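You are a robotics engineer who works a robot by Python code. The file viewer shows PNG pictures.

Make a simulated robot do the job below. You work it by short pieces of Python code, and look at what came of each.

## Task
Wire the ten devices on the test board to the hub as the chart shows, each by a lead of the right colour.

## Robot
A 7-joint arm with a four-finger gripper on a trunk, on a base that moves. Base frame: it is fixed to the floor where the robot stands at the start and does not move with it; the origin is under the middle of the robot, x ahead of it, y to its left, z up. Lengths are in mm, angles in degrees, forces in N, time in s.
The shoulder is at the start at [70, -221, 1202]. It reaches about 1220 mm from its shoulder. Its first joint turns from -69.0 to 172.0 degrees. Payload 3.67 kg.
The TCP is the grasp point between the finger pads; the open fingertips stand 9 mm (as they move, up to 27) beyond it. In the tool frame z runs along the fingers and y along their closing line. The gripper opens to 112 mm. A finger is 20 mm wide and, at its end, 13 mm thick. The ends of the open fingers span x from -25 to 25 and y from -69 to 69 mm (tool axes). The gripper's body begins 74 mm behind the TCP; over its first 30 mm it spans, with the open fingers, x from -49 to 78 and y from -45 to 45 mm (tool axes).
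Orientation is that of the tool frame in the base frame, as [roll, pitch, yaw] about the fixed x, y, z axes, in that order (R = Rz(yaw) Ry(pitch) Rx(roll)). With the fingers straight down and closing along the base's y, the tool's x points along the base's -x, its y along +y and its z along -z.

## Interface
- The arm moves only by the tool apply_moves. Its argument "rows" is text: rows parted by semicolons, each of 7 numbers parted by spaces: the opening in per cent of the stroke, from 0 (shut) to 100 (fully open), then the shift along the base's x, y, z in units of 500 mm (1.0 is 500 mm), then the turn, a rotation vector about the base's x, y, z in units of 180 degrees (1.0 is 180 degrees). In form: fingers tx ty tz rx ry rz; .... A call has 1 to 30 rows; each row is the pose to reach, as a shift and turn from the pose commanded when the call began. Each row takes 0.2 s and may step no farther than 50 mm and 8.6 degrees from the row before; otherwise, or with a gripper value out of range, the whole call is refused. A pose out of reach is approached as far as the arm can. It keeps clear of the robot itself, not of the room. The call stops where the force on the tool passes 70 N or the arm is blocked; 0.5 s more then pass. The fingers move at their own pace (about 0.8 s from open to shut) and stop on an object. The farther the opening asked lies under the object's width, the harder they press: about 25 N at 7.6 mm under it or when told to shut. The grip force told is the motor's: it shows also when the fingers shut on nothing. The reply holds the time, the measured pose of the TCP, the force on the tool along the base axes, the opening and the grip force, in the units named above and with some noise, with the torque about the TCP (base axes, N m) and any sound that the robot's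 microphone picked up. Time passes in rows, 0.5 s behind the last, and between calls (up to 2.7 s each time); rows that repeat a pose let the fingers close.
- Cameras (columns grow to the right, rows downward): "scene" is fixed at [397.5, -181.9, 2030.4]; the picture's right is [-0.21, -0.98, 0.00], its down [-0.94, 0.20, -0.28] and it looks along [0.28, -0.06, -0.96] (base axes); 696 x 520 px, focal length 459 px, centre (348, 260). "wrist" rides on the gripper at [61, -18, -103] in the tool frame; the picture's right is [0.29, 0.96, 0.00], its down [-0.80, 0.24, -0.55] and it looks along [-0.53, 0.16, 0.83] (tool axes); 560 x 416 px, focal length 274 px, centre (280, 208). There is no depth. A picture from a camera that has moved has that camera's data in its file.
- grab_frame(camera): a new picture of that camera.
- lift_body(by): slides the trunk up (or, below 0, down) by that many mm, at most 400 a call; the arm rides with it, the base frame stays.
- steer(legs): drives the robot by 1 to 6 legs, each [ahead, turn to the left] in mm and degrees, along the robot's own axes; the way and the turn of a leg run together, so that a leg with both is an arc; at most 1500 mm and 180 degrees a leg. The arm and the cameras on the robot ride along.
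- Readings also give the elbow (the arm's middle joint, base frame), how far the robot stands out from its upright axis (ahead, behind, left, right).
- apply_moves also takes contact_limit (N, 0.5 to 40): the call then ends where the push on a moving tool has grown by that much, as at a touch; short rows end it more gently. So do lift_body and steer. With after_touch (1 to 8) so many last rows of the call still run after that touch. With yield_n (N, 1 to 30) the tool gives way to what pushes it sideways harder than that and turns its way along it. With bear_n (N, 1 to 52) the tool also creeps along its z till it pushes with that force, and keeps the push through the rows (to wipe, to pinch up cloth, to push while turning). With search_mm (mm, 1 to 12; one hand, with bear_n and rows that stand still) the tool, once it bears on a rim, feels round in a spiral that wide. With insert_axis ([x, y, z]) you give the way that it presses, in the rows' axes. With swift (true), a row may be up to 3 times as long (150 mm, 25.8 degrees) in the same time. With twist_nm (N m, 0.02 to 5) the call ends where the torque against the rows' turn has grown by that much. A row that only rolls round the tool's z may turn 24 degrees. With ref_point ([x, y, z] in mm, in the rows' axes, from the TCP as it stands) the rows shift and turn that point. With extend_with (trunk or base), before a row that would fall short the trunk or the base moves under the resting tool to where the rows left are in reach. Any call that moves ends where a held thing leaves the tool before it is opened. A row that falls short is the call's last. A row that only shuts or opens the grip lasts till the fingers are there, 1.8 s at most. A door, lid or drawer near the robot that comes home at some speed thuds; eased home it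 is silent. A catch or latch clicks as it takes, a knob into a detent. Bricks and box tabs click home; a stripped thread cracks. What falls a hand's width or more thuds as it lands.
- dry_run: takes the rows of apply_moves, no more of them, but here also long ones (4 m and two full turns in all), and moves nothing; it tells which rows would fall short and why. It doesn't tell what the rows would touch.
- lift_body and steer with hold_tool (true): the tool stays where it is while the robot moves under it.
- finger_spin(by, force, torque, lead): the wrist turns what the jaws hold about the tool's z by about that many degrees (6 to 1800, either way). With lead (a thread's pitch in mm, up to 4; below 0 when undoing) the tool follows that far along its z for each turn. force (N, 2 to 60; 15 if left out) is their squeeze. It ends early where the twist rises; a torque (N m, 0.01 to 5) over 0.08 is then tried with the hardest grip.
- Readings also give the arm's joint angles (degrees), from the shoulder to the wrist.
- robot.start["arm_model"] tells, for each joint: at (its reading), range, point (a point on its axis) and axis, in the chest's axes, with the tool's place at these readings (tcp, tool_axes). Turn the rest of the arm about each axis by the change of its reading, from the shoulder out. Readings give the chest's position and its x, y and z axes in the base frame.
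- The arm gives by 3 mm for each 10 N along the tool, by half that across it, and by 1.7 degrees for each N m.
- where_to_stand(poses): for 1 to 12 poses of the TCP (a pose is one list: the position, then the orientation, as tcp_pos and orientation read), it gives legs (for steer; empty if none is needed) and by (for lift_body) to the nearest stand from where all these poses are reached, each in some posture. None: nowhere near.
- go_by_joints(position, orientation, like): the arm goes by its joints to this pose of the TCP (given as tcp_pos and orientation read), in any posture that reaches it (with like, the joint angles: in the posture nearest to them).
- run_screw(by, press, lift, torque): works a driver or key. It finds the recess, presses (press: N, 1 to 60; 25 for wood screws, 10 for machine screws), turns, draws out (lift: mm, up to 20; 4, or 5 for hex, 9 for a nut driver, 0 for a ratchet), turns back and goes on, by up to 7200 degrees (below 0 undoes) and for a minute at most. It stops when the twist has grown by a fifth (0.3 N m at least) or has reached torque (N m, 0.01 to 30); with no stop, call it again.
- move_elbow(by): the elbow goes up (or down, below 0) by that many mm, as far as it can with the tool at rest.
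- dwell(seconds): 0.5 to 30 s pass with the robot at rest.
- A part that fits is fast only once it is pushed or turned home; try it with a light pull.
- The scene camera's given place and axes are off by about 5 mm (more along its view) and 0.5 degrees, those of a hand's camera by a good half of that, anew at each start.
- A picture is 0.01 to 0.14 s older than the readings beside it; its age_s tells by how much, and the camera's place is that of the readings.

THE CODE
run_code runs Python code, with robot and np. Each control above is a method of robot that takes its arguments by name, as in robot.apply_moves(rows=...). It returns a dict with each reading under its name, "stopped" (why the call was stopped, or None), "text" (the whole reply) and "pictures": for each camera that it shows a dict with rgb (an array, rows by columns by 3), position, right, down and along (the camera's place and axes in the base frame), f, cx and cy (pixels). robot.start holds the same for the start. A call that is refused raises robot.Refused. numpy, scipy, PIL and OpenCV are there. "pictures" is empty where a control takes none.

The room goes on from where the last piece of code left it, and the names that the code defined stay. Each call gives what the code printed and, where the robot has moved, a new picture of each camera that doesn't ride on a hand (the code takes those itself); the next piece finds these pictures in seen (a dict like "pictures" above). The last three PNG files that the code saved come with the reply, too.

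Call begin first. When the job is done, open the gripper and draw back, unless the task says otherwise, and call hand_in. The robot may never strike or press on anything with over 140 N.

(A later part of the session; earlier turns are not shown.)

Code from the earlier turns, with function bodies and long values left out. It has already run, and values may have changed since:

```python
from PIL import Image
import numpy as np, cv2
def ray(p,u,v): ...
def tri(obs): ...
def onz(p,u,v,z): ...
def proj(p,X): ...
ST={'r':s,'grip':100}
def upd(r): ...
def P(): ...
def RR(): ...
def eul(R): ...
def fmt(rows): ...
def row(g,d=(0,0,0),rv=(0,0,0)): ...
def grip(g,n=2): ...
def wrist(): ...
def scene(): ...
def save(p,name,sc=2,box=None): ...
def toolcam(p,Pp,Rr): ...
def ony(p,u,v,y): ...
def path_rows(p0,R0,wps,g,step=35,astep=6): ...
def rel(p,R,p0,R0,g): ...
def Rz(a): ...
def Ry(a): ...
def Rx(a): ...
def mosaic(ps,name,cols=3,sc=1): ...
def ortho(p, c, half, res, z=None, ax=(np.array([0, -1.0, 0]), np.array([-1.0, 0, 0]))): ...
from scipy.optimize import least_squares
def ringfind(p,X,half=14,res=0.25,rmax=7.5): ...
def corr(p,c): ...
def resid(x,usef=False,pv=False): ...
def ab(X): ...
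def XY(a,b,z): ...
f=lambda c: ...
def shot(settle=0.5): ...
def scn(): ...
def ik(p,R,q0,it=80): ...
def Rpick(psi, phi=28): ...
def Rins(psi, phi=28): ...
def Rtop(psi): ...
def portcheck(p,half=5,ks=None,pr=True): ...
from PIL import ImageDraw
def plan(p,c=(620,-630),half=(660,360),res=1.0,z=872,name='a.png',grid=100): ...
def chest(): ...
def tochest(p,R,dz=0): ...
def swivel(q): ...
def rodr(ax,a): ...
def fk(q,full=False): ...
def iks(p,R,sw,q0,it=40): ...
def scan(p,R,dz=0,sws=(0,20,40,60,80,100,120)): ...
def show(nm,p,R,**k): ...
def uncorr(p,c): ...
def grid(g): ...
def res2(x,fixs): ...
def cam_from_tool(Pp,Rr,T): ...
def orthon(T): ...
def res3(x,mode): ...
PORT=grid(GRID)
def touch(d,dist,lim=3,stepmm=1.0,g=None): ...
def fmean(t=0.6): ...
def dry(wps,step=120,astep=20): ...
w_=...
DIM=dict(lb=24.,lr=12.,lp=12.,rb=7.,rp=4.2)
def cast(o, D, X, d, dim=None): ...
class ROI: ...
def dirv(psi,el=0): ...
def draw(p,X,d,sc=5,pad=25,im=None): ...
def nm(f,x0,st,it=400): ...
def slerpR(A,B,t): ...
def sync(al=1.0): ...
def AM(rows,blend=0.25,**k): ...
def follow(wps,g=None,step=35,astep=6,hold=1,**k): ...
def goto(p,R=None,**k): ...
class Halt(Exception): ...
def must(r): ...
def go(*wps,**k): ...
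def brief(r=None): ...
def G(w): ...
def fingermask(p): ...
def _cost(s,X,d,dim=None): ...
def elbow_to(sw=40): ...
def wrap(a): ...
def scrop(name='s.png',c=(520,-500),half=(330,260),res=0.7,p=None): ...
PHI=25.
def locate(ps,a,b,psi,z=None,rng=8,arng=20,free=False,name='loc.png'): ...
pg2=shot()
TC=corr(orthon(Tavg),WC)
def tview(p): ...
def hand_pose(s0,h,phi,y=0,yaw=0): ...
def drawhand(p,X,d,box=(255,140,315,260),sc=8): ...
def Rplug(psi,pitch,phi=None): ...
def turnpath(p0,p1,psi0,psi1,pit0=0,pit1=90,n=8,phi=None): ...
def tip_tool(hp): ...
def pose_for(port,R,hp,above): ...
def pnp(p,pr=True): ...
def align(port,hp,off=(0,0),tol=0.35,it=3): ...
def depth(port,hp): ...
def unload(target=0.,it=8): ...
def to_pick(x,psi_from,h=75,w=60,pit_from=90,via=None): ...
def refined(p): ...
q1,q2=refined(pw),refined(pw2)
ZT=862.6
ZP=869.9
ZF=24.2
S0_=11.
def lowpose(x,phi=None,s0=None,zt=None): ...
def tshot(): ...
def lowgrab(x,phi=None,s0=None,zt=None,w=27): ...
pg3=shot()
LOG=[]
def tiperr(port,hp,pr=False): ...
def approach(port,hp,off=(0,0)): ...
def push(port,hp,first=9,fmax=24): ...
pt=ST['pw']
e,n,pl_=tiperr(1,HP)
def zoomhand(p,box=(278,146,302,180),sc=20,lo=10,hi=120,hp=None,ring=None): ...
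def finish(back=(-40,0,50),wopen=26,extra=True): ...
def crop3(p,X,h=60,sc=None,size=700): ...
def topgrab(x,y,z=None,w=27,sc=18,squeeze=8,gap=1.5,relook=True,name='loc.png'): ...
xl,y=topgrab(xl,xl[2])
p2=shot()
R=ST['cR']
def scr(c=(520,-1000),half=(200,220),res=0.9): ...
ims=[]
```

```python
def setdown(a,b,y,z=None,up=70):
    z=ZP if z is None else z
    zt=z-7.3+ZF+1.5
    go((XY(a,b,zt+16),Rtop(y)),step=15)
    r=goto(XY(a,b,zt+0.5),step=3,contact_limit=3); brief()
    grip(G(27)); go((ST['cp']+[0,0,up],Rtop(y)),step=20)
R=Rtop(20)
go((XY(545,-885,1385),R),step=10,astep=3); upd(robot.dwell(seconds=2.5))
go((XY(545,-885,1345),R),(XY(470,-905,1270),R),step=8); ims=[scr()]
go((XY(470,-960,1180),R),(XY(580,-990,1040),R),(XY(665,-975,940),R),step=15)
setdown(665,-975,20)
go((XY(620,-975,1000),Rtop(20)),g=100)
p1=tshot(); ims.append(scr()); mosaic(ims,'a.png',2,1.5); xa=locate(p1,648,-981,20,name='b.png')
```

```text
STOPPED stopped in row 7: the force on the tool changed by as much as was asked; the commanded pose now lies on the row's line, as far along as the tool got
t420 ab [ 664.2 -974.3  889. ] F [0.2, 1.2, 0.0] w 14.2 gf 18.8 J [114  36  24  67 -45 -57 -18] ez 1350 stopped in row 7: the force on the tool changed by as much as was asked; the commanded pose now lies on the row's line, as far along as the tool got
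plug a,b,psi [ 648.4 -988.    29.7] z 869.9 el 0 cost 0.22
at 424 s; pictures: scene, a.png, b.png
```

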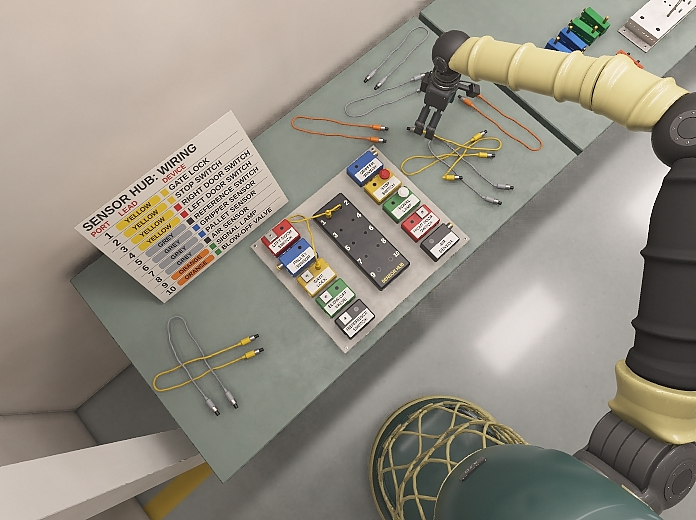

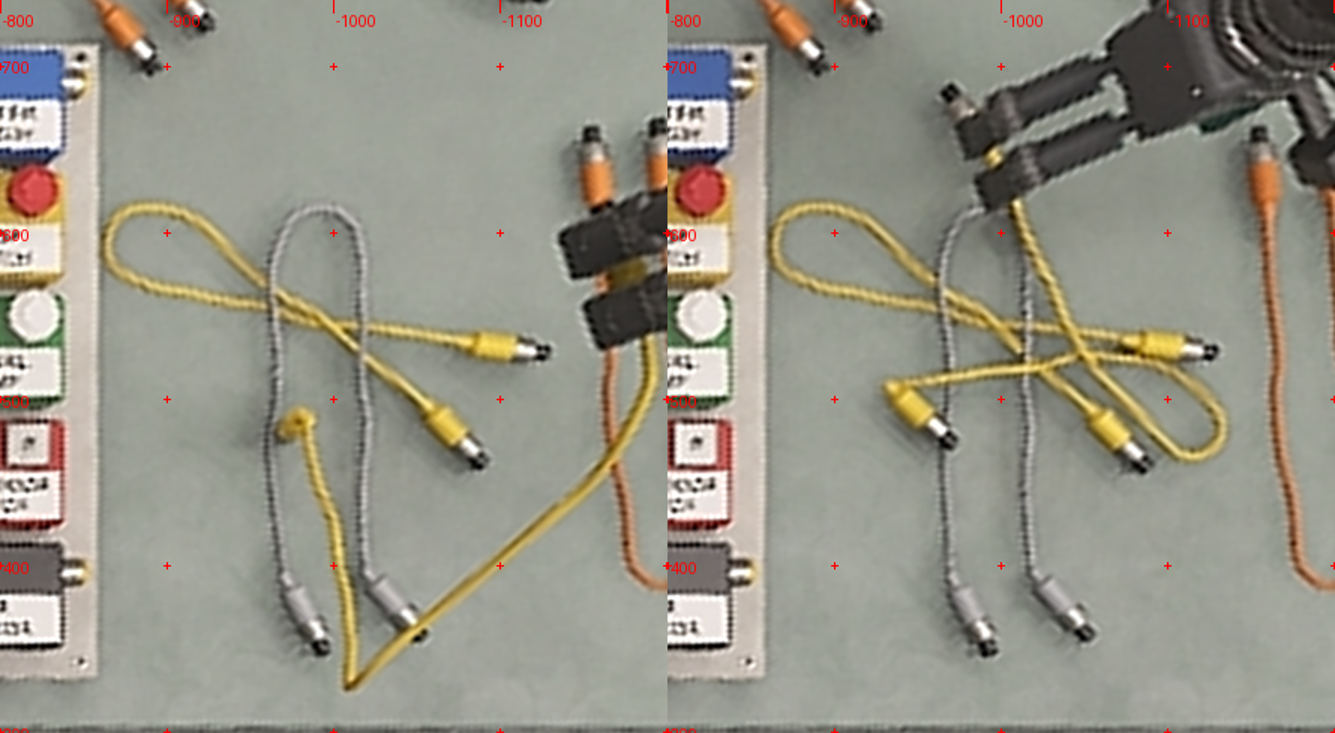

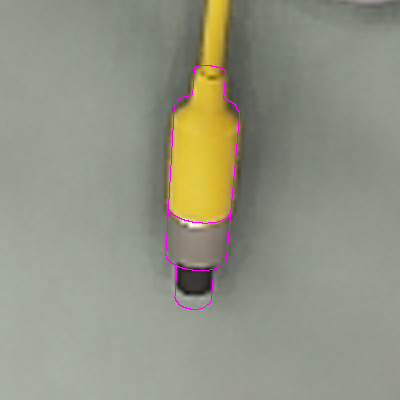

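```python
wv=dict(w_)
xs=locate(wv,490,-222,-104,rng=10,name=None)
xs1=locate(wv,530,-235,-104,rng=10,name=None)
def sideview(p,X,d,res=0.05):
    v=X+24*d-p['position']; e=np.cross(d,v); e/=np.linalg.norm(e)
    im,_=ortho(p,X+20*d,(35,11),res,ax=(d,e))
    I=Image.fromarray(im);dr=ImageDraw.Draw(I)
    for s_ in range(-14,55,2):
        u=(s_+15)/res; dr.line([(u,0),(u,12 if s_%10 else 24)],fill=(255,0,0)); 
        if s_%10==0: dr.text((u+2,14),str(s_),fill=(255,0,0))
    for r_ in range(-10,11):
        v_=(r_+11)/res; dr.line([(0,v_),(10 if r_%5 else 25,v_)],fill=(255,0,0))
    return np.array(I)
mosaic([sideview(wv,XY(x[0],x[1],ZP),dirv(x[2])) for x in (xs,xs1)]+[sideview(q1,XY(493.5,-373.8,870.6),dirv(-42.3))],'a.png',1,1)
```

```text
plug a,b,psi [ 494.1 -220.  -110.9] z 869.9 el 0 cost 0.37
plug a,b,psi [ 530.9 -233.  -108.4] z 869.9 el 0 cost 0.41
at 424 s; pictures: a.png
```

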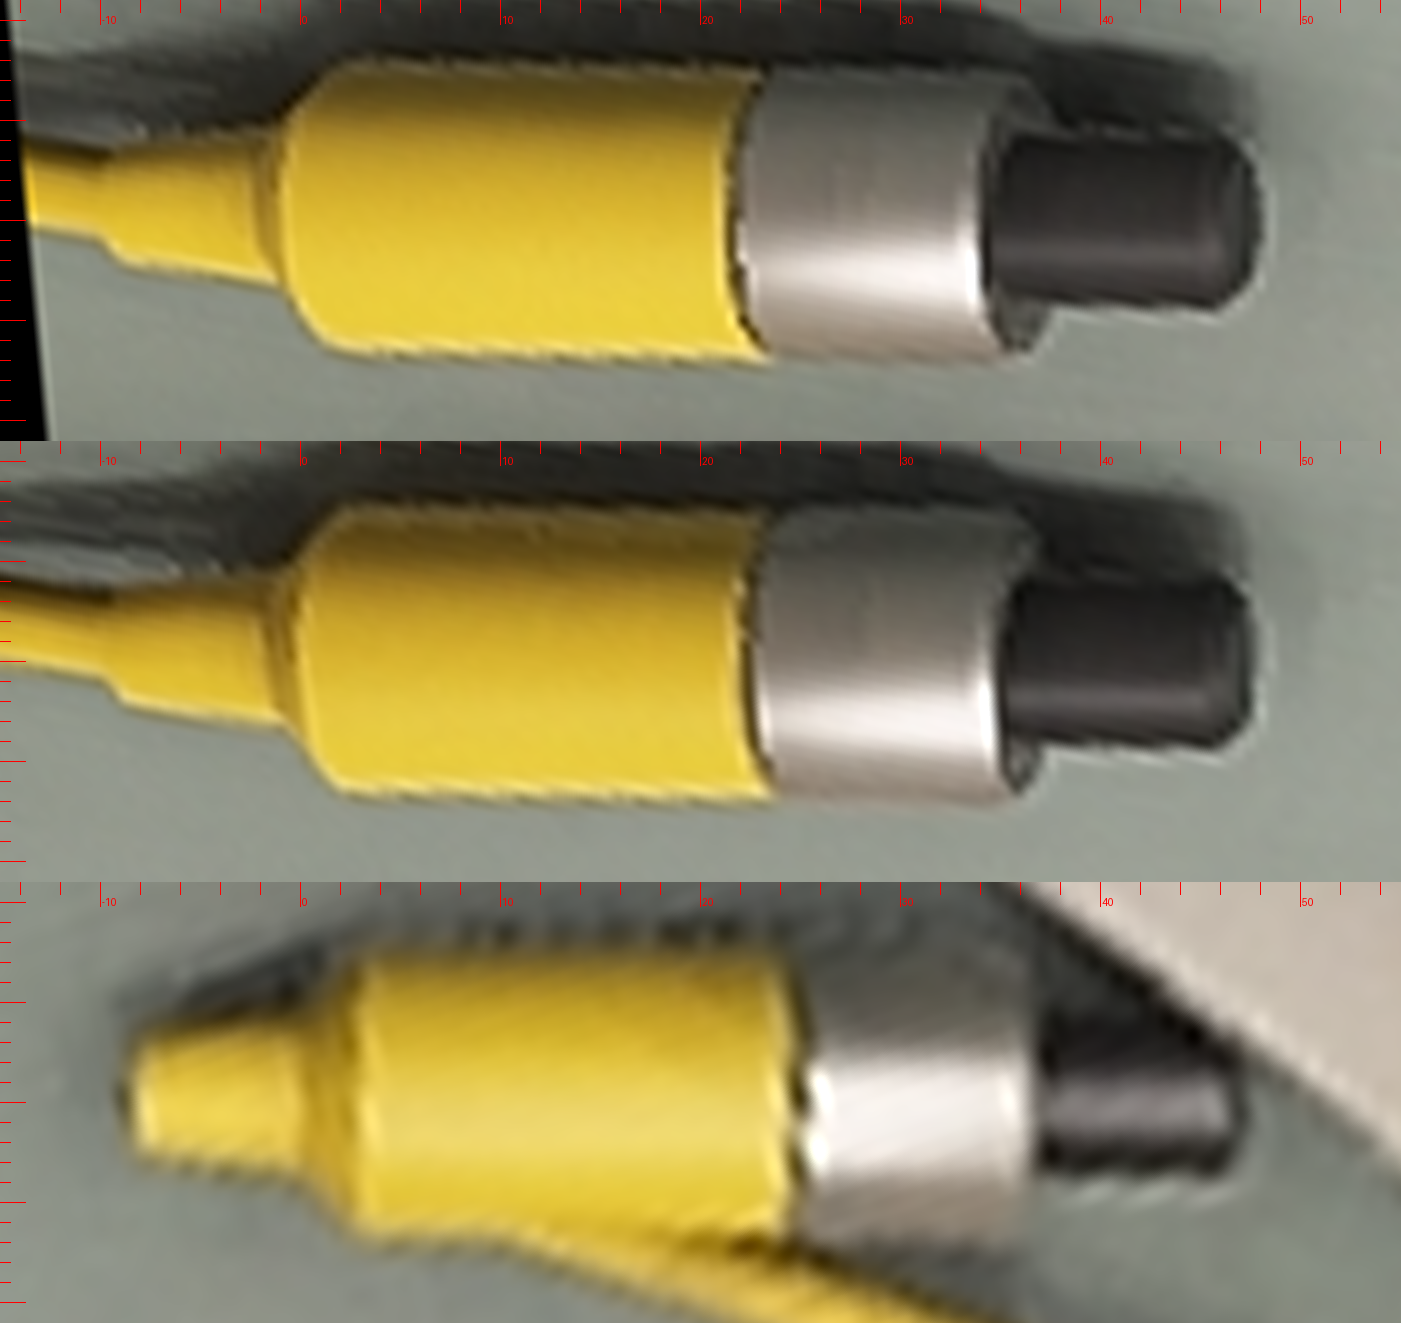

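```python
DIM.update(lb=23.8,lr=12.2,lp=11.2,rb=7.1,rp=4.3)
RB=7.1;RP=4.3;LT=47.2
SEG=[(-9,2.8,-0.8,3.9),(-0.8,4.2,2.2,RB),(2.2,RB,36,RB),(36,RP,46.2,RP),(46.2,RP,LT,3.3)]
def inside(Q,X,d,eps=0.15):
    s_=(Q-X)@d; r_=np.linalg.norm(Q-X-s_[...,None]*d,axis=-1); m=np.zeros(s_.shape,bool)
    for a,ra,b,rb in SEG: m|=(s_>=a)&(s_<=b)&(r_<ra+(rb-ra)*(s_-a)/(b-a)-eps)
    return m
def contour(p,X,d):
    o=np.array(p['position']); v=o-X; v-=d*(v@d); D=np.linalg.norm(v); e1=v/D; e2=np.cross(d,e1)
    L=[] # s, r, angle, kind(0 line,1 arc)
    for a,b,r_,n in((3,35,RB,16),(37.5,45.5,RP,6)):
        t=np.arccos(r_/D)
        for s_ in np.linspace(a,b,n): L+=[(s_,r_,t,0),(s_,r_,-t,0)]
    for s_ in np.linspace(-8,-2,3):
        for sg in(1,-1): L.append((s_,2.8+1.1*(s_+9)/8.2,sg*np.pi/2,0))
    front=(o-X-24*d)@d>0
    for s_,r_,ang in((2.2,RB,np.linspace(-65,65,13)),(23.8,RB,np.linspace(-65,65,13)),(36,RB,np.linspace(-65,65,13))):
        for t in ang: L.append((s_,r_,np.radians(t),1))
    ca=abs((o-X-46*d)@d)/np.linalg.norm(o-X-46*d)
    if front:
        for t in np.linspace(125,235,9): L.append((LT,3.3,np.radians(t),1) if ca<0.7 else (46.2,RP,np.radians(t),1))
    else:
        for t in np.linspace(-55,55,9): L.append((LT,3.3,np.radians(t),1) if ca<0.7 else (46.2,RP,np.radians(t),1))
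    L=np.array(L); s_,r_,t,k=L.T
    rad=np.cos(t)[:,None]*e1+np.sin(t)[:,None]*e2
    Q=X+s_[:,None]*d+r_[:,None]*rad
    T=np.where(k[:,None]==0,d,np.cross(d,rad))
    ts=np.linspace(0.5,60,60); dirs=(o-Q)/np.linalg.norm(o-Q,axis=1)[:,None]
    vis=~inside(Q[:,None]+ts[None,:,None]*dirs[:,None],X,d).any(1)
    uv=proj(p,Q); tg=proj(p,Q+0.1*T)-uv; tg/=np.linalg.norm(tg,axis=1)[:,None]+1e-9
    return L[vis],e1,uv[vis],np.c_[-tg[:,1],tg[:,0]][vis]
def cpts(L,e1,X,d):
    e1=e1-d*(e1@d);e1/=np.linalg.norm(e1);e2=np.cross(d,e1)
    return X+L[:,:1]*d+L[:,1:2]*(np.cos(L[:,2:3])*e1+np.sin(L[:,2:3])*e2)
def edges(p,uv,n,rng):
    if 'lab' not in p: p['lab']=cv2.cvtColor(p['rgb'].astype(np.float32)/255,cv2.COLOR_RGB2LAB)
    ts=np.arange(-rng-.5,rng+.51,0.1); tg=np.c_[n[:,1],-n[:,0]]; I=0
    for k in(-.7,0,.7):
        S=uv[:,None]+ts[None,:,None]*n[:,None]+k*tg[:,None]
        I=I+cv2.remap(p['lab'],(S[...,0]-.5).astype(np.float32),(S[...,1]-.5).astype(np.float32),cv2.INTER_CUBIC)/3
    g=np.linalg.norm(I[:,10:]-I[:,:-10],axis=2); tt=ts[5:-5]
    i=np.argmax(g*np.exp(-0.5*(tt/(rng*1.0))**2),1)
    # climb to the plain peak
    for _ in range(6):
        a=np.arange(len(i)); up=g[a,np.minimum(i+1,len(tt)-1)]>g[a,i]; dn=g[a,np.maximum(i-1,0)]>g[a,i]; i=i+up*1-(dn&~up)*1
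    return tt[i],g[np.arange(len(i)),i]
def rapid(views,pose,x0,prior,masks=None,its=(3,2.5,2,1.5,1.5,1.2)):
    x=np.array(x0,float)
    for rng in its:
        C=[]
        for vi,p in enumerate(views):
            X,d=pose(x,vi); L,e1,uv,n=contour(p,X,d)
            ok=(uv[:,0]>4)&(uv[:,0]<555)&(uv[:,1]>4)&(uv[:,1]<411)
            if masks is not None and masks[vi] is not None:
                ok&=~masks[vi][np.clip(uv[:,1].astype(int),0,415),np.clip(uv[:,0].astype(int),0,559)]
            L,uv,n=L[ok],uv[ok],n[ok]
            t,g=edges(p,uv,n,rng); w=np.clip(g/14,0,1)*(g>3)
            C.append((L,e1,uv+t[:,None]*n,n,w))
        def f(x):
            return np.r_[np.concatenate([w*((proj(p,cpts(L,e1,*pose(x,vi)))-tg)*n).sum(1)/0.35 for vi,(p,(L,e1,tg,n,w)) in enumerate(zip(views,C))]),prior(x)]
        so=least_squares(f,x,loss='soft_l1'); x=so.x
    return x,C,np.median(np.abs(so.fun))*.35
def drawc(p,X,d,C=None,size=400,h=36,box=None):
    if box is None:
        uv=proj(p,X+d*19); hp=h*p['f']/((X+d*19-p['position'])@p['along']); box=(uv[0]-hp,uv[1]-hp,uv[0]+hp,uv[1]+hp)
    sc=size/(box[3]-box[1])
    U,Vv=np.meshgrid(box[0]+np.arange(int(round((box[2]-box[0])*sc)))/sc,box[1]+np.arange(size)/sc)
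    I=cv2.remap(p['rgb'],(U-.5).astype(np.float32),(Vv-.5).astype(np.float32),cv2.INTER_CUBIC); I=(255*(I/255.)**0.8).astype(np.uint8)
    L,e1,uv,n=contour(p,X,d)
    for u in (uv-box[:2])*sc: cv2.circle(I,(int(u[0]),int(u[1])),2,(255,0,255),-1)
    if C is not None:
        for u,w in zip((C[2]-box[:2])*sc,C[4]):
            if w>0.3: cv2.circle(I,(int(u[0]),int(u[1])),1,(0,255,255),-1)
    return I
def zrear(el,zt=None):
    zt=ZT if zt is None else zt; e=np.radians(el)
    return zt+0.2+max(-s_*np.sin(e)+r_*np.cos(e) for s_,r_ in((2.2,RB),(36,RB),(46.2,RP)))
def fine(views,x,el=0,zt=None,name='loc.png',zsd=0.5):
    if isinstance(views,dict): views=[views]
    # params: a,b of the ring centre, psi, el, dz, then xy slack per extra view
    def pose(y,vi):
        d=dirv(y[2],y[3]); z=zrear(y[3],zt)+y[4]; c=XY(y[0],y[1],0)-24*np.r_[d[:2],0]+[0,0,z]
        if vi<len(views)-1: c=c+y[5+3*vi:8+3*vi]
        return c,d
    best=None
    for el0 in sorted({el,0,-7,-13}):
        y0=np.r_[ab(XY(x[0],x[1],0)+24*dirv(x[2]))[:2],x[2],el0,0,np.zeros(3*(len(views)-1))]
        # keep the mid point's place in the last picture
        o,dd=np.array(views[-1]['position']),None
        m0=XY(y0[0],y0[1],zrear(0,zt)); zz=zrear(el0,zt)+24*np.sin(np.radians(el0)); m=m0+(o-m0)*(zz-m0[2])/(o[2]-m0[2]); y0[:2]=ab(m)[:2]
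        y,C,res=rapid(views,pose,y0,lambda y:np.r_[y[3]/10,y[4]/zsd*3,y[5:]/0.4],masks=[fingermask(p) for p in views])
        if best is None or res<best[2]: best=(y,C,res)
    y,C,res=best; X,d=pose(y,len(views)-1)
    out=np.r_[ab(X)[:2],y[2],y[3],X[2]]
    print('fine a,b,psi,el,z',np.round(out,1),'dz %.1f res %.2f'%(y[4],res))
    if name: mosaic([drawc(p,*pose(y,i),C[i]) for i,p in enumerate(views)],name,len(views),1)
    return out
fa=fine(p1,xa,name='a.png')
print('flat refs'); fine(q1,(493.5,-373.8,-42),name=None); fine(q2,(493.5,-373.8,-42),name=None); fine(wv,xs,name=None)
# in hand
HM=np.zeros((416,560),np.uint8)
cv2.fillPoly(HM,[np.array([(290,100),(290,168),(287,177),(283,188),(280,199),(277,209),(274,217),(267,218),(265,240),(200,240),(200,100)])],1); HM=HM>0
def inhand(p,s0=12.5,h=9,phi=25,hsd=1.0,psd=6,name=None):
    q=tview(p)
    pose=lambda y,vi: hand_pose(*y)
    y,C,res=rapid([q],pose,[s0,h,phi,0.6,0],lambda y:np.array([(y[1]-h)/hsd*2,(y[2]-phi)/psd*2,(y[3]-.6)/.3*2,y[4]/.5*2]),masks=[HM],its=(3,3,2.5,2,1.5,1.2))
    X,d=hand_pose(*y); t=X+48*d; lat=t@np.array([np.cos(np.radians(25)),0,-np.sin(np.radians(25))])
    print('in hand s0,h,phi,y,yaw',np.round(y,1),'tip lat %.1f y %.1f res %.2f'%(lat,t[1],res))
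    return y,drawc(q,X,d,C[0],size=700,box=np.array([255,140,305,255.]))
ims=[inhand(p)[1] for p in (pg2,pg3,pt,pl_)]
mosaic(ims,'b.png',4,1)
```

```text
fine a,b,psi,el,z [ 647.4 -988.    28.8  -11.7  877. ] dz -0.0 res 0.14
flat refs
fine a,b,psi,el,z [ 492.1 -375.   -38.9   -4.4  872.5] dz -0.1 res 0.20
fine a,b,psi,el,z [ 493.5 -373.1  -43.1   -2.8  871.6] dz -0.1 res 0.17
fine a,b,psi,el,z [ 493.5 -220.3 -110.5    1.1  869.2] dz -0.6 res 0.24
in hand s0,h,phi,y,yaw [15.   8.6 21.2  0.1  1.2] tip lat -27.4 y 1.0 res 0.19
in hand s0,h,phi,y,yaw [12.5  8.5 22.6  0.1  0.9] tip lat -26.8 y 0.7 res 0.19
in hand s0,h,phi,y,yaw [11.9  8.3 22.5  0.1  0.2] tip lat -27.2 y 0.2 res 0.32
in hand s0,h,phi,y,yaw [12.3  8.1 21.1  0.1  0.2] tip lat -28.2 y 0.3 res 0.16
at 424 s; pictures: a.png, b.png
```

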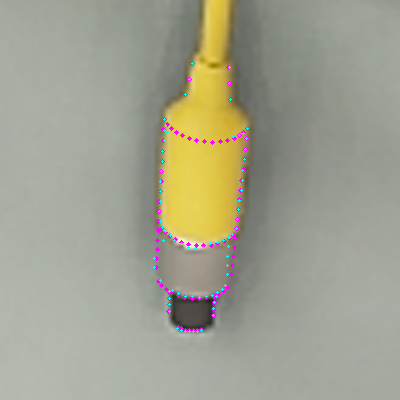

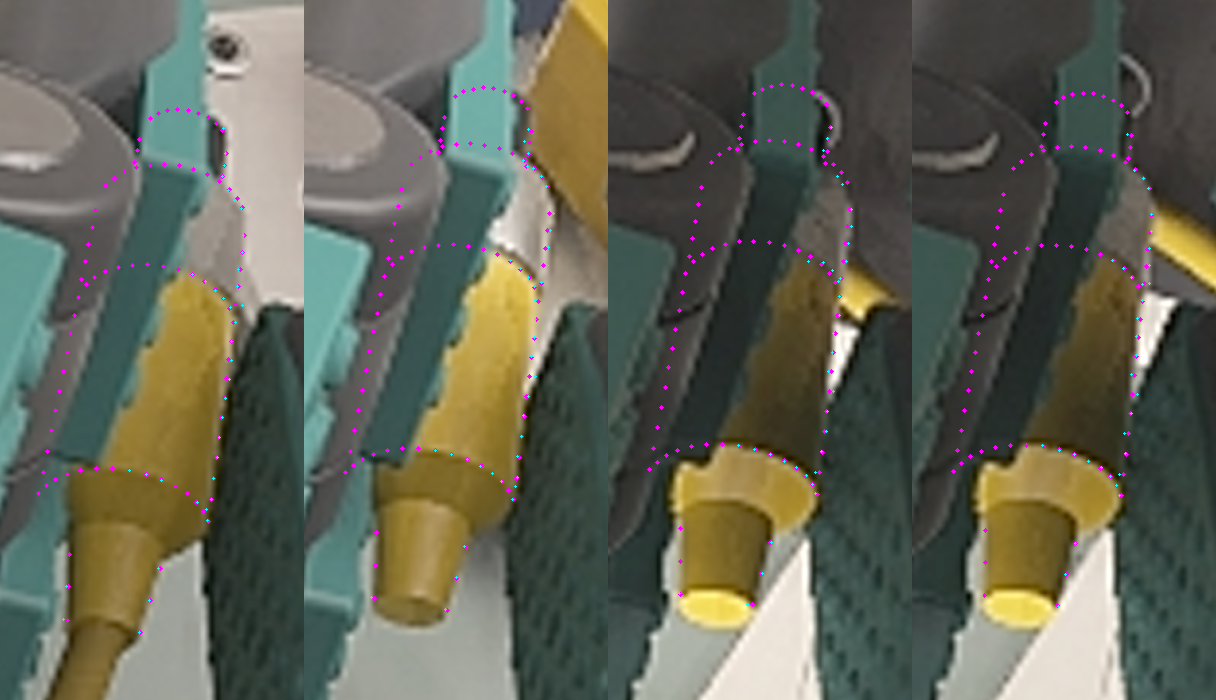

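```python
def hand_pose(s0,h,phi,y=0.3,yaw=0):
    ph=np.radians(phi); d=np.array([np.sin(ph),0,np.cos(ph)]); hh=np.array([np.cos(ph),0,-np.sin(ph)])
    X=np.array([-24.2,y,24.2])+h*hh-s0*d
    d2=d+np.array([0,np.radians(yaw),0]); d2/=np.linalg.norm(d2)
    return X+6*d-6*d2,d2
def tip_tool(hp): X,d=hp; return X+LT*d
def geom_hand(f,s0h,phi=None,zt=None):
    # f: fine() result; corner on the bench, s0h ahead of the rear (level distance)
    phi=phi or PHI; e=np.radians(f[3]); dz=(ZT if zt is None else zt)-zrear(f[3],zt)
    s0=s0h*np.cos(e)+dz*np.sin(e); h=-(-s0h*np.sin(e)+dz*np.cos(e))
    return np.array([s0,h,phi+f[3]])
def inhand(p,g,name=None,hsd=1.0,psd=6):
    q=tview(p)
    y,C,res=rapid([q],lambda y,vi: hand_pose(*y),[*g,0.3,0.5],lambda y:np.array([(y[1]-g[1])/hsd*2,(y[2]-g[2])/psd*2,(y[3]-.3)/.3*2,(y[4]-.5)/.5*2]),masks=[HM],its=(3,3,2.5,2,1.5,1.2))
    hh=np.array([np.cos(np.radians(g[2])),0,-np.sin(np.radians(g[2]))]); t=tip_tool(hand_pose(*y))-tip_tool(hand_pose(*g))
    print('geom',np.round(g,1),'seen',np.round(y,1),'tip lat diff %.1f y %.1f res %.2f'%(t@hh,t[1],res))
    bx=np.array([255,135,305,255.])
    if name: mosaic([drawc(q,*hand_pose(*g),None,size=700,box=bx),drawc(q,*hand_pose(*y),C[0],size=700,box=bx)],name,2,1)
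    return y
inhand(pg3,[11,7.3,25]); inhand(pg2,[13,7.3,25])
def to_pick(x,yfrom,pit_from=None,h=60,w=70,zmin=1030):
    # yfrom: current Rtop yaw; go by way of an upright hand
    pl,Rl=lowpose(x); p0=ST['cp'].copy(); p0[2]=max(p0[2],zmin); p1=pl+[0,0,150]
    side=1 if x[1]>-633 else -1
    psi0=yfrom-180*side; 
    pit0=(90-PHI) if pit_from is None else pit_from
    wps=[(p0,ST['cR'])]
    for t in np.linspace(0,1,9)[1:]:
        wps.append((p0+(p1-p0)*t,Rplug(psi0+(x[2]-psi0)*t,pit0*min(1,(1-t)*1.4))))
    go(*wps,g=G(w),step=30)
    go((pl+[0,0,h],Rl)); brief()
to_pick(fa,20)
p2=tshot(); fa1=fine(p2,fa,fa[3],name=None); fa2=fine([p1,p2],fa,fa[3],name='a.png')
```

```text
geom [11.   7.3 25. ] seen [10.6  6.9 22.8  0.1  0.9] tip lat diff -1.8 y 0.4 res 0.19
geom [13.   7.3 25. ] seen [13.1  7.1 21.5  0.1  1.1] tip lat diff -2.3 y 0.6 res 0.16
t434 ab [ 649.3 -988.6  954.1] F [-0.5, -0.3, -0.2] w 70.1 gf 0.1 J [117  65  35  88  25 -17  70] ez 1280 
fine a,b,psi,el,z [ 644.5 -990.1   28.6  -10.6  876.3] dz -0.1 res 0.11
fine a,b,psi,el,z [ 644.6 -990.1   28.6  -10.9  876.5] dz -0.1 res 0.11
at 435 s; pictures: scene, a.png
```

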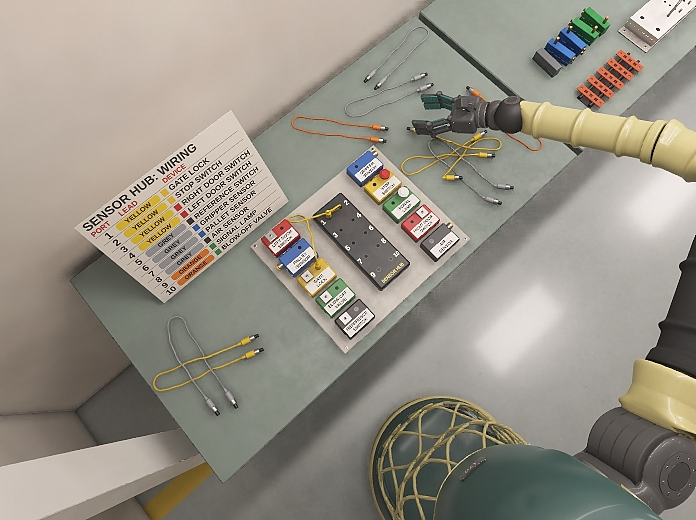

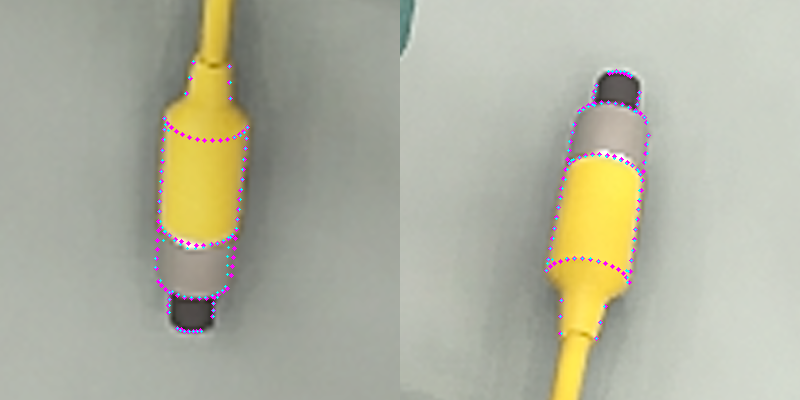

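```python
def lowgrab(f,s0=None,phi=None,zt=None,w=27,lift=50):
    s0=(S0_-0.35*f[3]) if s0 is None else s0
    pl,Rl=lowpose(f,phi,s0,zt)
    if ST['grip']!=G(w): grip(G(w))
    go((pl+[0,0,30],Rl),blend=0); must(goto(pl+[0,0,5],step=6,contact_limit=4,blend=0))
    r=touch((0,0,-1),9,lim=2.5,stepmm=0.7); zc=P()[2]; print('touch',round(zc-pl[2],1), (r['stopped'] or 'NO TOUCH')[:20],'pos err',ab(P()-pl))
    ST['pre']=shot(0)
    r=grip(0,3); brief()
    go((ST['cp']+[0,0,lift],ST['cR']),step=12); ST['post']=shot()
    g=geom_hand(f,s0,phi,zt); y=inhand(ST['post'],g,name='hand.png')
    return g,y
g,y=lowgrab(fa2)
mosaic([drawhand(ST['pre'],None,None,(245,135,315,255),6),drawhand(ST['post'],None,None,(245,135,315,255),6)],'b.png',2,1)
```

```text
touch -0.2 stopped in row 13: t pos err [-2.26  0.78 -0.18]
t442 ab [ 646.5 -987.2  894.4] F [-0.2, 0.0, -0.5] w 14.7 gf 24.2 J [105  66  43  86  29 -17  62] ez 1236 
geom [17.2 10.9 14.1] seen [14.7 10.4 14.2 -0.3  0.6] tip lat diff -0.4 y -0.2 res 0.21
at 445 s; pictures: scene, hand.png, b.png
```

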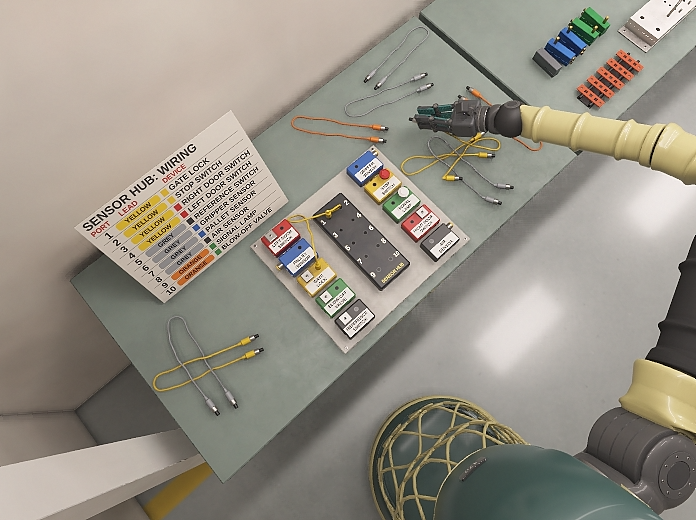

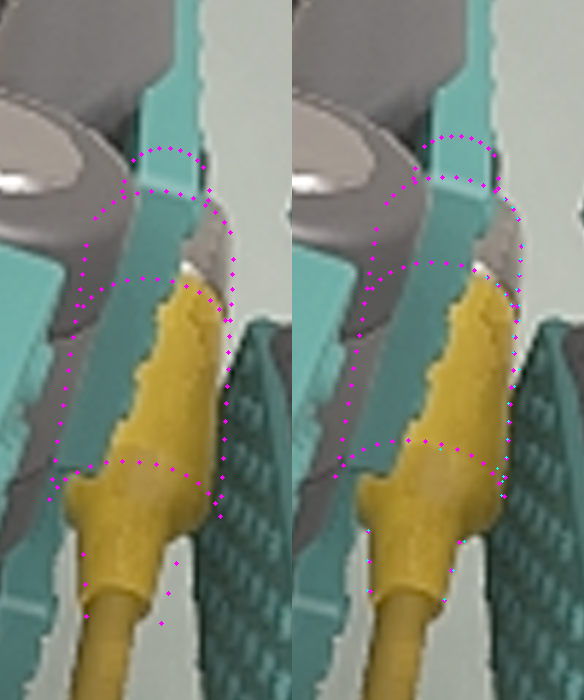

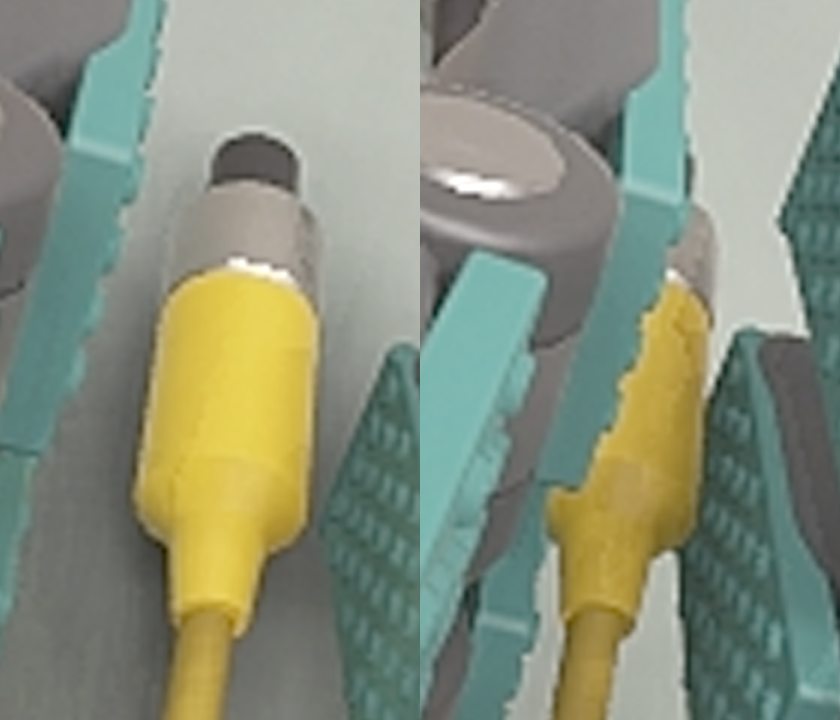

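```python
def from_pre(pre,f,s0,phi=None,zt=None,name=None):
    pl,Rl=lowpose(f,phi,s0,zt); q=dict(pre); q.update(cam_from_tool(pl,Rl,TC))
    f2=fine(q,f,f[3],zt=zt,name=name)
    C=XY(f[0],f[1],0)+s0*dirv(f[2]); s0h=(C-XY(f2[0],f2[1],0))@dirv(f[2])
    g=geom_hand(f2,s0h,phi,zt); print('from pre',np.round(g,1),'yaw off %.1f'%(f2[2]-f[2]),'side %.1f'%((XY(f2[0],f2[1],0)-C)@dirv(f[2]+90)))
    return g
g=from_pre(ST['pre'],fa2,S0_-0.35*fa2[3],name='a.png')
def Rup(psi,g): return Rplug(psi,90-(PHI-g[2]))
def carry(port,g,psi_from,psi_to,ztop=1070,via=None,above=14):
    hp=hand_pose(*g); Ri=Rup(psi_to,g)
    ph=pose_for(port,Ri,hp,above)
    p0=ST['cp'].copy(); p0[2]=ztop-30
    p1=ph.copy(); p1[2]=ztop
    if via is not None: p1=XY(via[0],via[1],ztop)
    go((p0,ST['cR']),*turnpath(p0,p1,psi_from,psi_to,0,90-(PHI-g[2])),step=22,astep=5)
    go((ph+[0,0,45],Ri),step=15)
    must(goto(ph,Ri,step=6,contact_limit=4)); brief()
    return hp
g=np.array([g[0],g[1],g[2]+1.0])
hp=carry(2,g,fa2[2],180,via=(560,-660))
e=approach(2,hp)
y=inhand(ST['pw'],g,name='b.png')
scrop('s.png',c=(560,-800),half=(330,260));
```

```text
fine a,b,psi,el,z [ 647.7 -990.7   28.3   -9.5  875.7] dz -0.1 res 0.18
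from pre [14.3 10.9 15.5] yaw off -0.3 side -2.0
t458 ab [ 602.  -653.6  964.6] F [-0.1, 0.1, -0.5] w 14.7 gf 24.8 J [135  12  14 102 -46 -24  37] ez 1536 
pnp [3, 4, 'pal', 'left', 'stop', 'grip'] c [-1.45 -1.14 -0.47  0.04  0.05 -0.04] res 0.04 vs reading [ 1.14 -0.13  1.03]
hover err [ 0.29  0.41 14.01] 6
low err [ 0.71 -0.02  4.95] 6
touch at [ 0.28  0.14 -2.63] 6 F [-0.53  0.94 -0.01] stopped
geom [14.3 10.9 16.5] seen [13.3  9.6 17.6 -0.1  0.7] tip lat diff -0.7 y 0.1 res 0.16
at 465 s; pictures: scene, a.png, b.png, s.png
```

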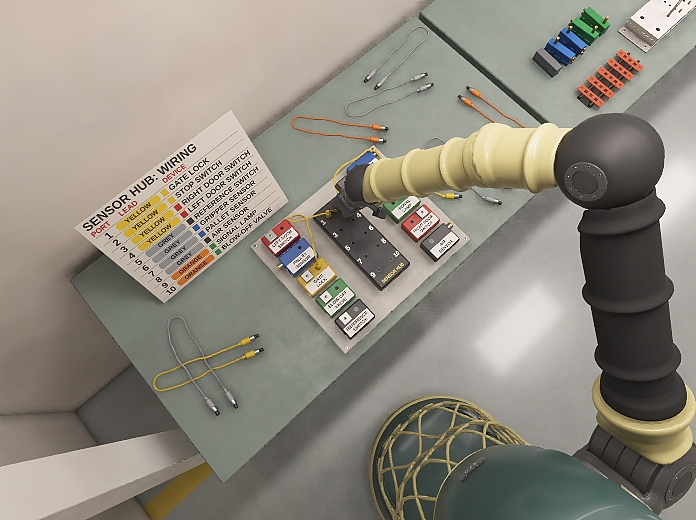

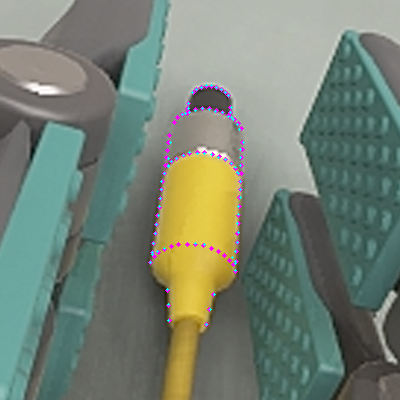

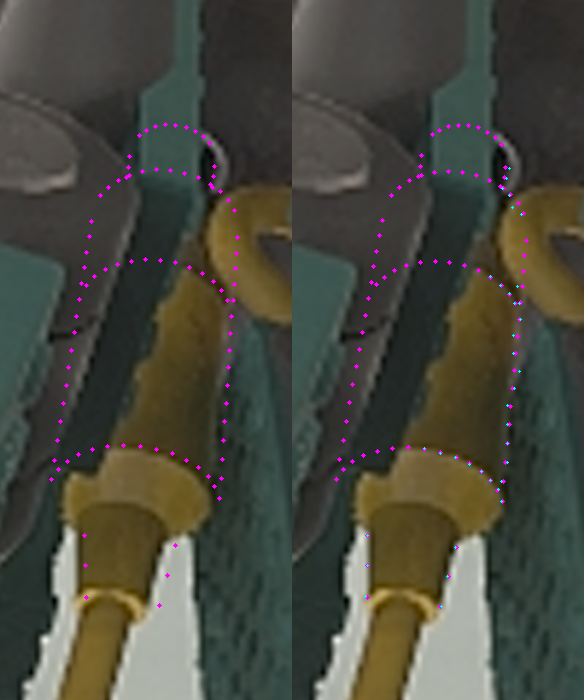

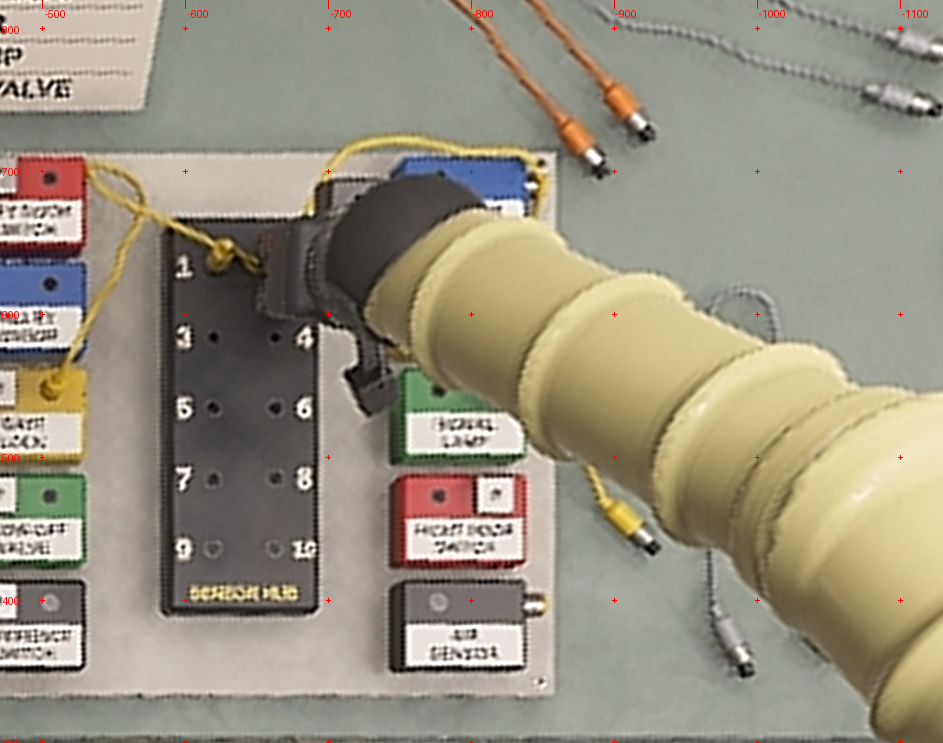

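```python
def push(port,hp,fmax=21,n=12,show_=True):
    ims=[];snapped=False
    for i in range(n):
        st=3.0 if i<2 else 2.0
        r=AM([row(0,(0,0,-st*(k+1)/3)) for k in range(3)]+[row(0,(0,0,-st))]*2,blend=0)
        d,nn,p=depth(port,hp); ims.append(p); F=ab(np.array(r['mean force']))
        print(' ',i,'F',np.round(F,1),'tip',np.round(d,1),nn,r['stopped'] or '')
        snapped='snap' in r['text']
        if r['stopped'] or F[2]>fmax or snapped: break
    ST['pw']=ims[-1]; LOG.append((port,snapped,d))
    if show_: mosaic([drawhand(p,None,None,(250,135,320,255),4) for p in (ims[0],ims[len(ims)//2],ims[-1])],'push.png',3,1)
    return snapped
if push(2,hp):
    finish()
    go((XY(540,-800,1100),Rins(0,-10)),g=100)
    p1=tshot(); save(p1,'a.png',2)
```

```text
0 F [-1.   1.6  3.8] tip [ 0.3  0.1 -3.1] 6 
  1 F [-1.9  0.4  6.6] tip [ 0.3  0.2 -4.9] 4 
  2 F [-1.6  1.1  8.9] tip [ 0.3  0.2 -5.7] 3 
  3 F [-1.8  1.1 11.7] tip [ 0.4  0.2 -6.6] 4 
  >> heard: snap
  4 F [ 0.  -0.1 10.8] tip [ 0.5  0.3 -9.2] 5 
pull -2.1 gave 0.1
t488 ab [ 550.4 -652.6 1038.7] F [0.5, 0.3, -0.4] w 25.6 gf 0.1 J [144  13  14 110 -45 -26  38] ez 1597
at 490 s; pictures: scene, push.png, a.png
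```

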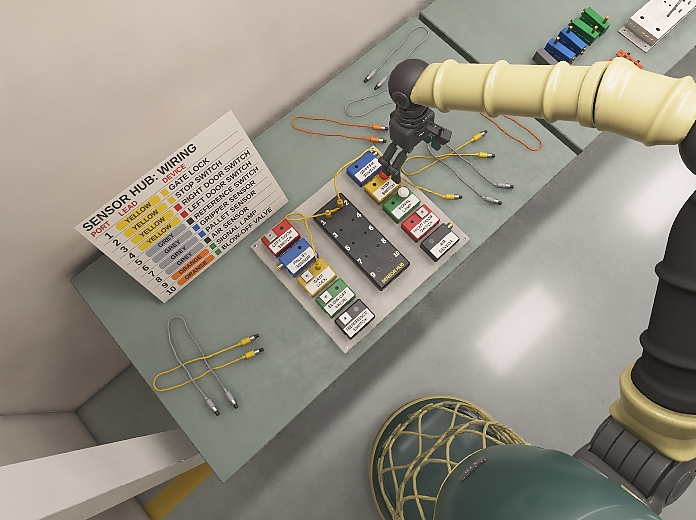

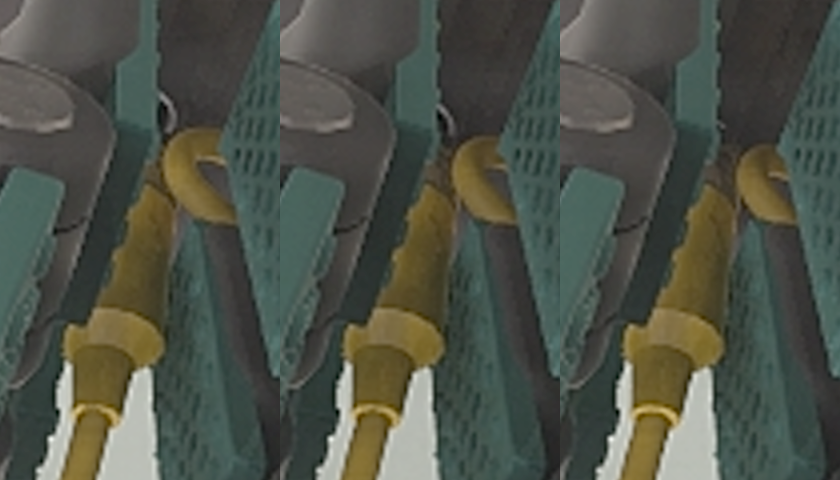

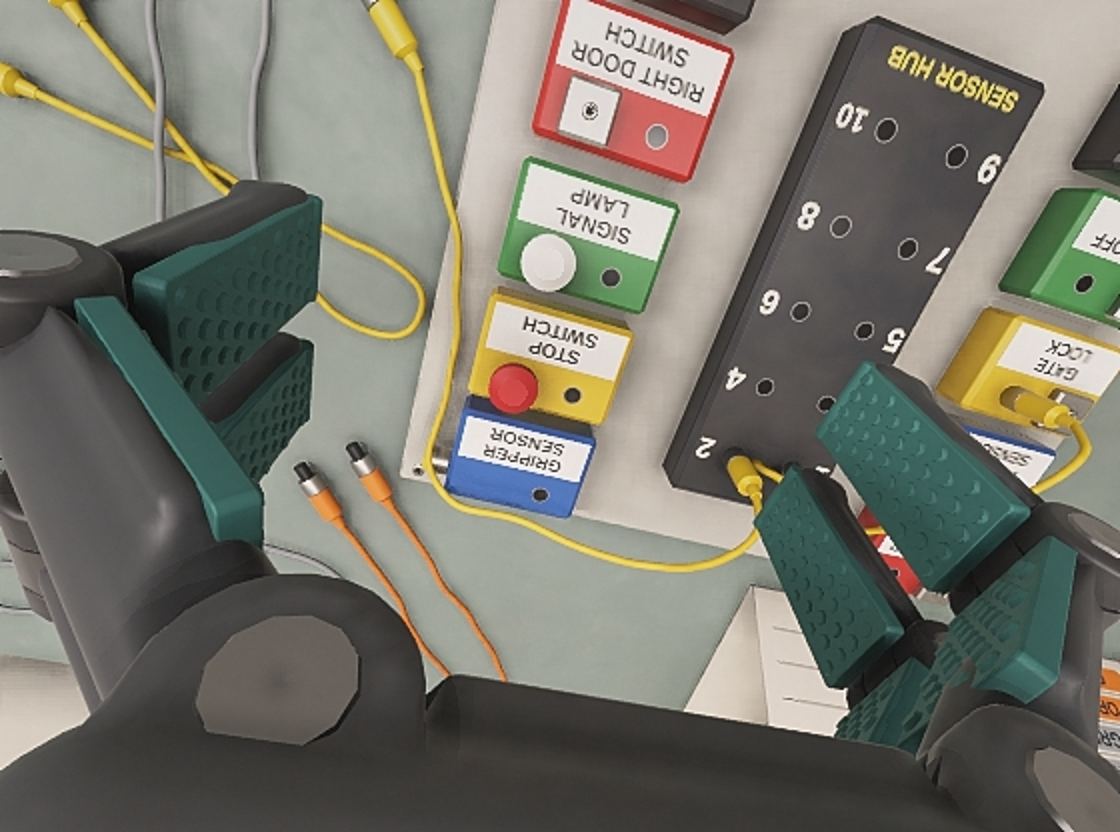

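```python
def seat(q,port,draw_=True):
    pose=lambda y,vi:(PORT[port]+np.array([y[1],y[2],36+y[0]]),np.array([0,0,-1.]))
    y,C,res=rapid([q],pose,[0,0,0],lambda y:y[1:]/0.05,masks=[fingermask(q)],its=(3,2.5,2,1.5,1.2))
    print(port,'gap %.1f res %.2f'%(y[0],res),end=' | ')
    return drawc(q,*pose(y,0),C[0],size=400,h=34)
go((XY(520,-620,1020),Rins(0,22)),g=100)
q=refined(shot())
mosaic([seat(q,k) for k in (2,1,'gate')],'a.png',3,1.3); save(q,'b.png',2)
```

```text
pnp [3, 4, 5, 6, 'blow', 'pal', 'left', 'lamp'] c [-1.49 -1.07 -0.7  -0.02  0.    0.01] res 0.06 vs reading [ 1.93 -0.34  0.81]
2 gap 1.3 res 0.20 | 1 gap -0.9 res 0.31 | gate gap -0.6 res 0.32 |
at 493 s; pictures: scene, a.png, b.png
```

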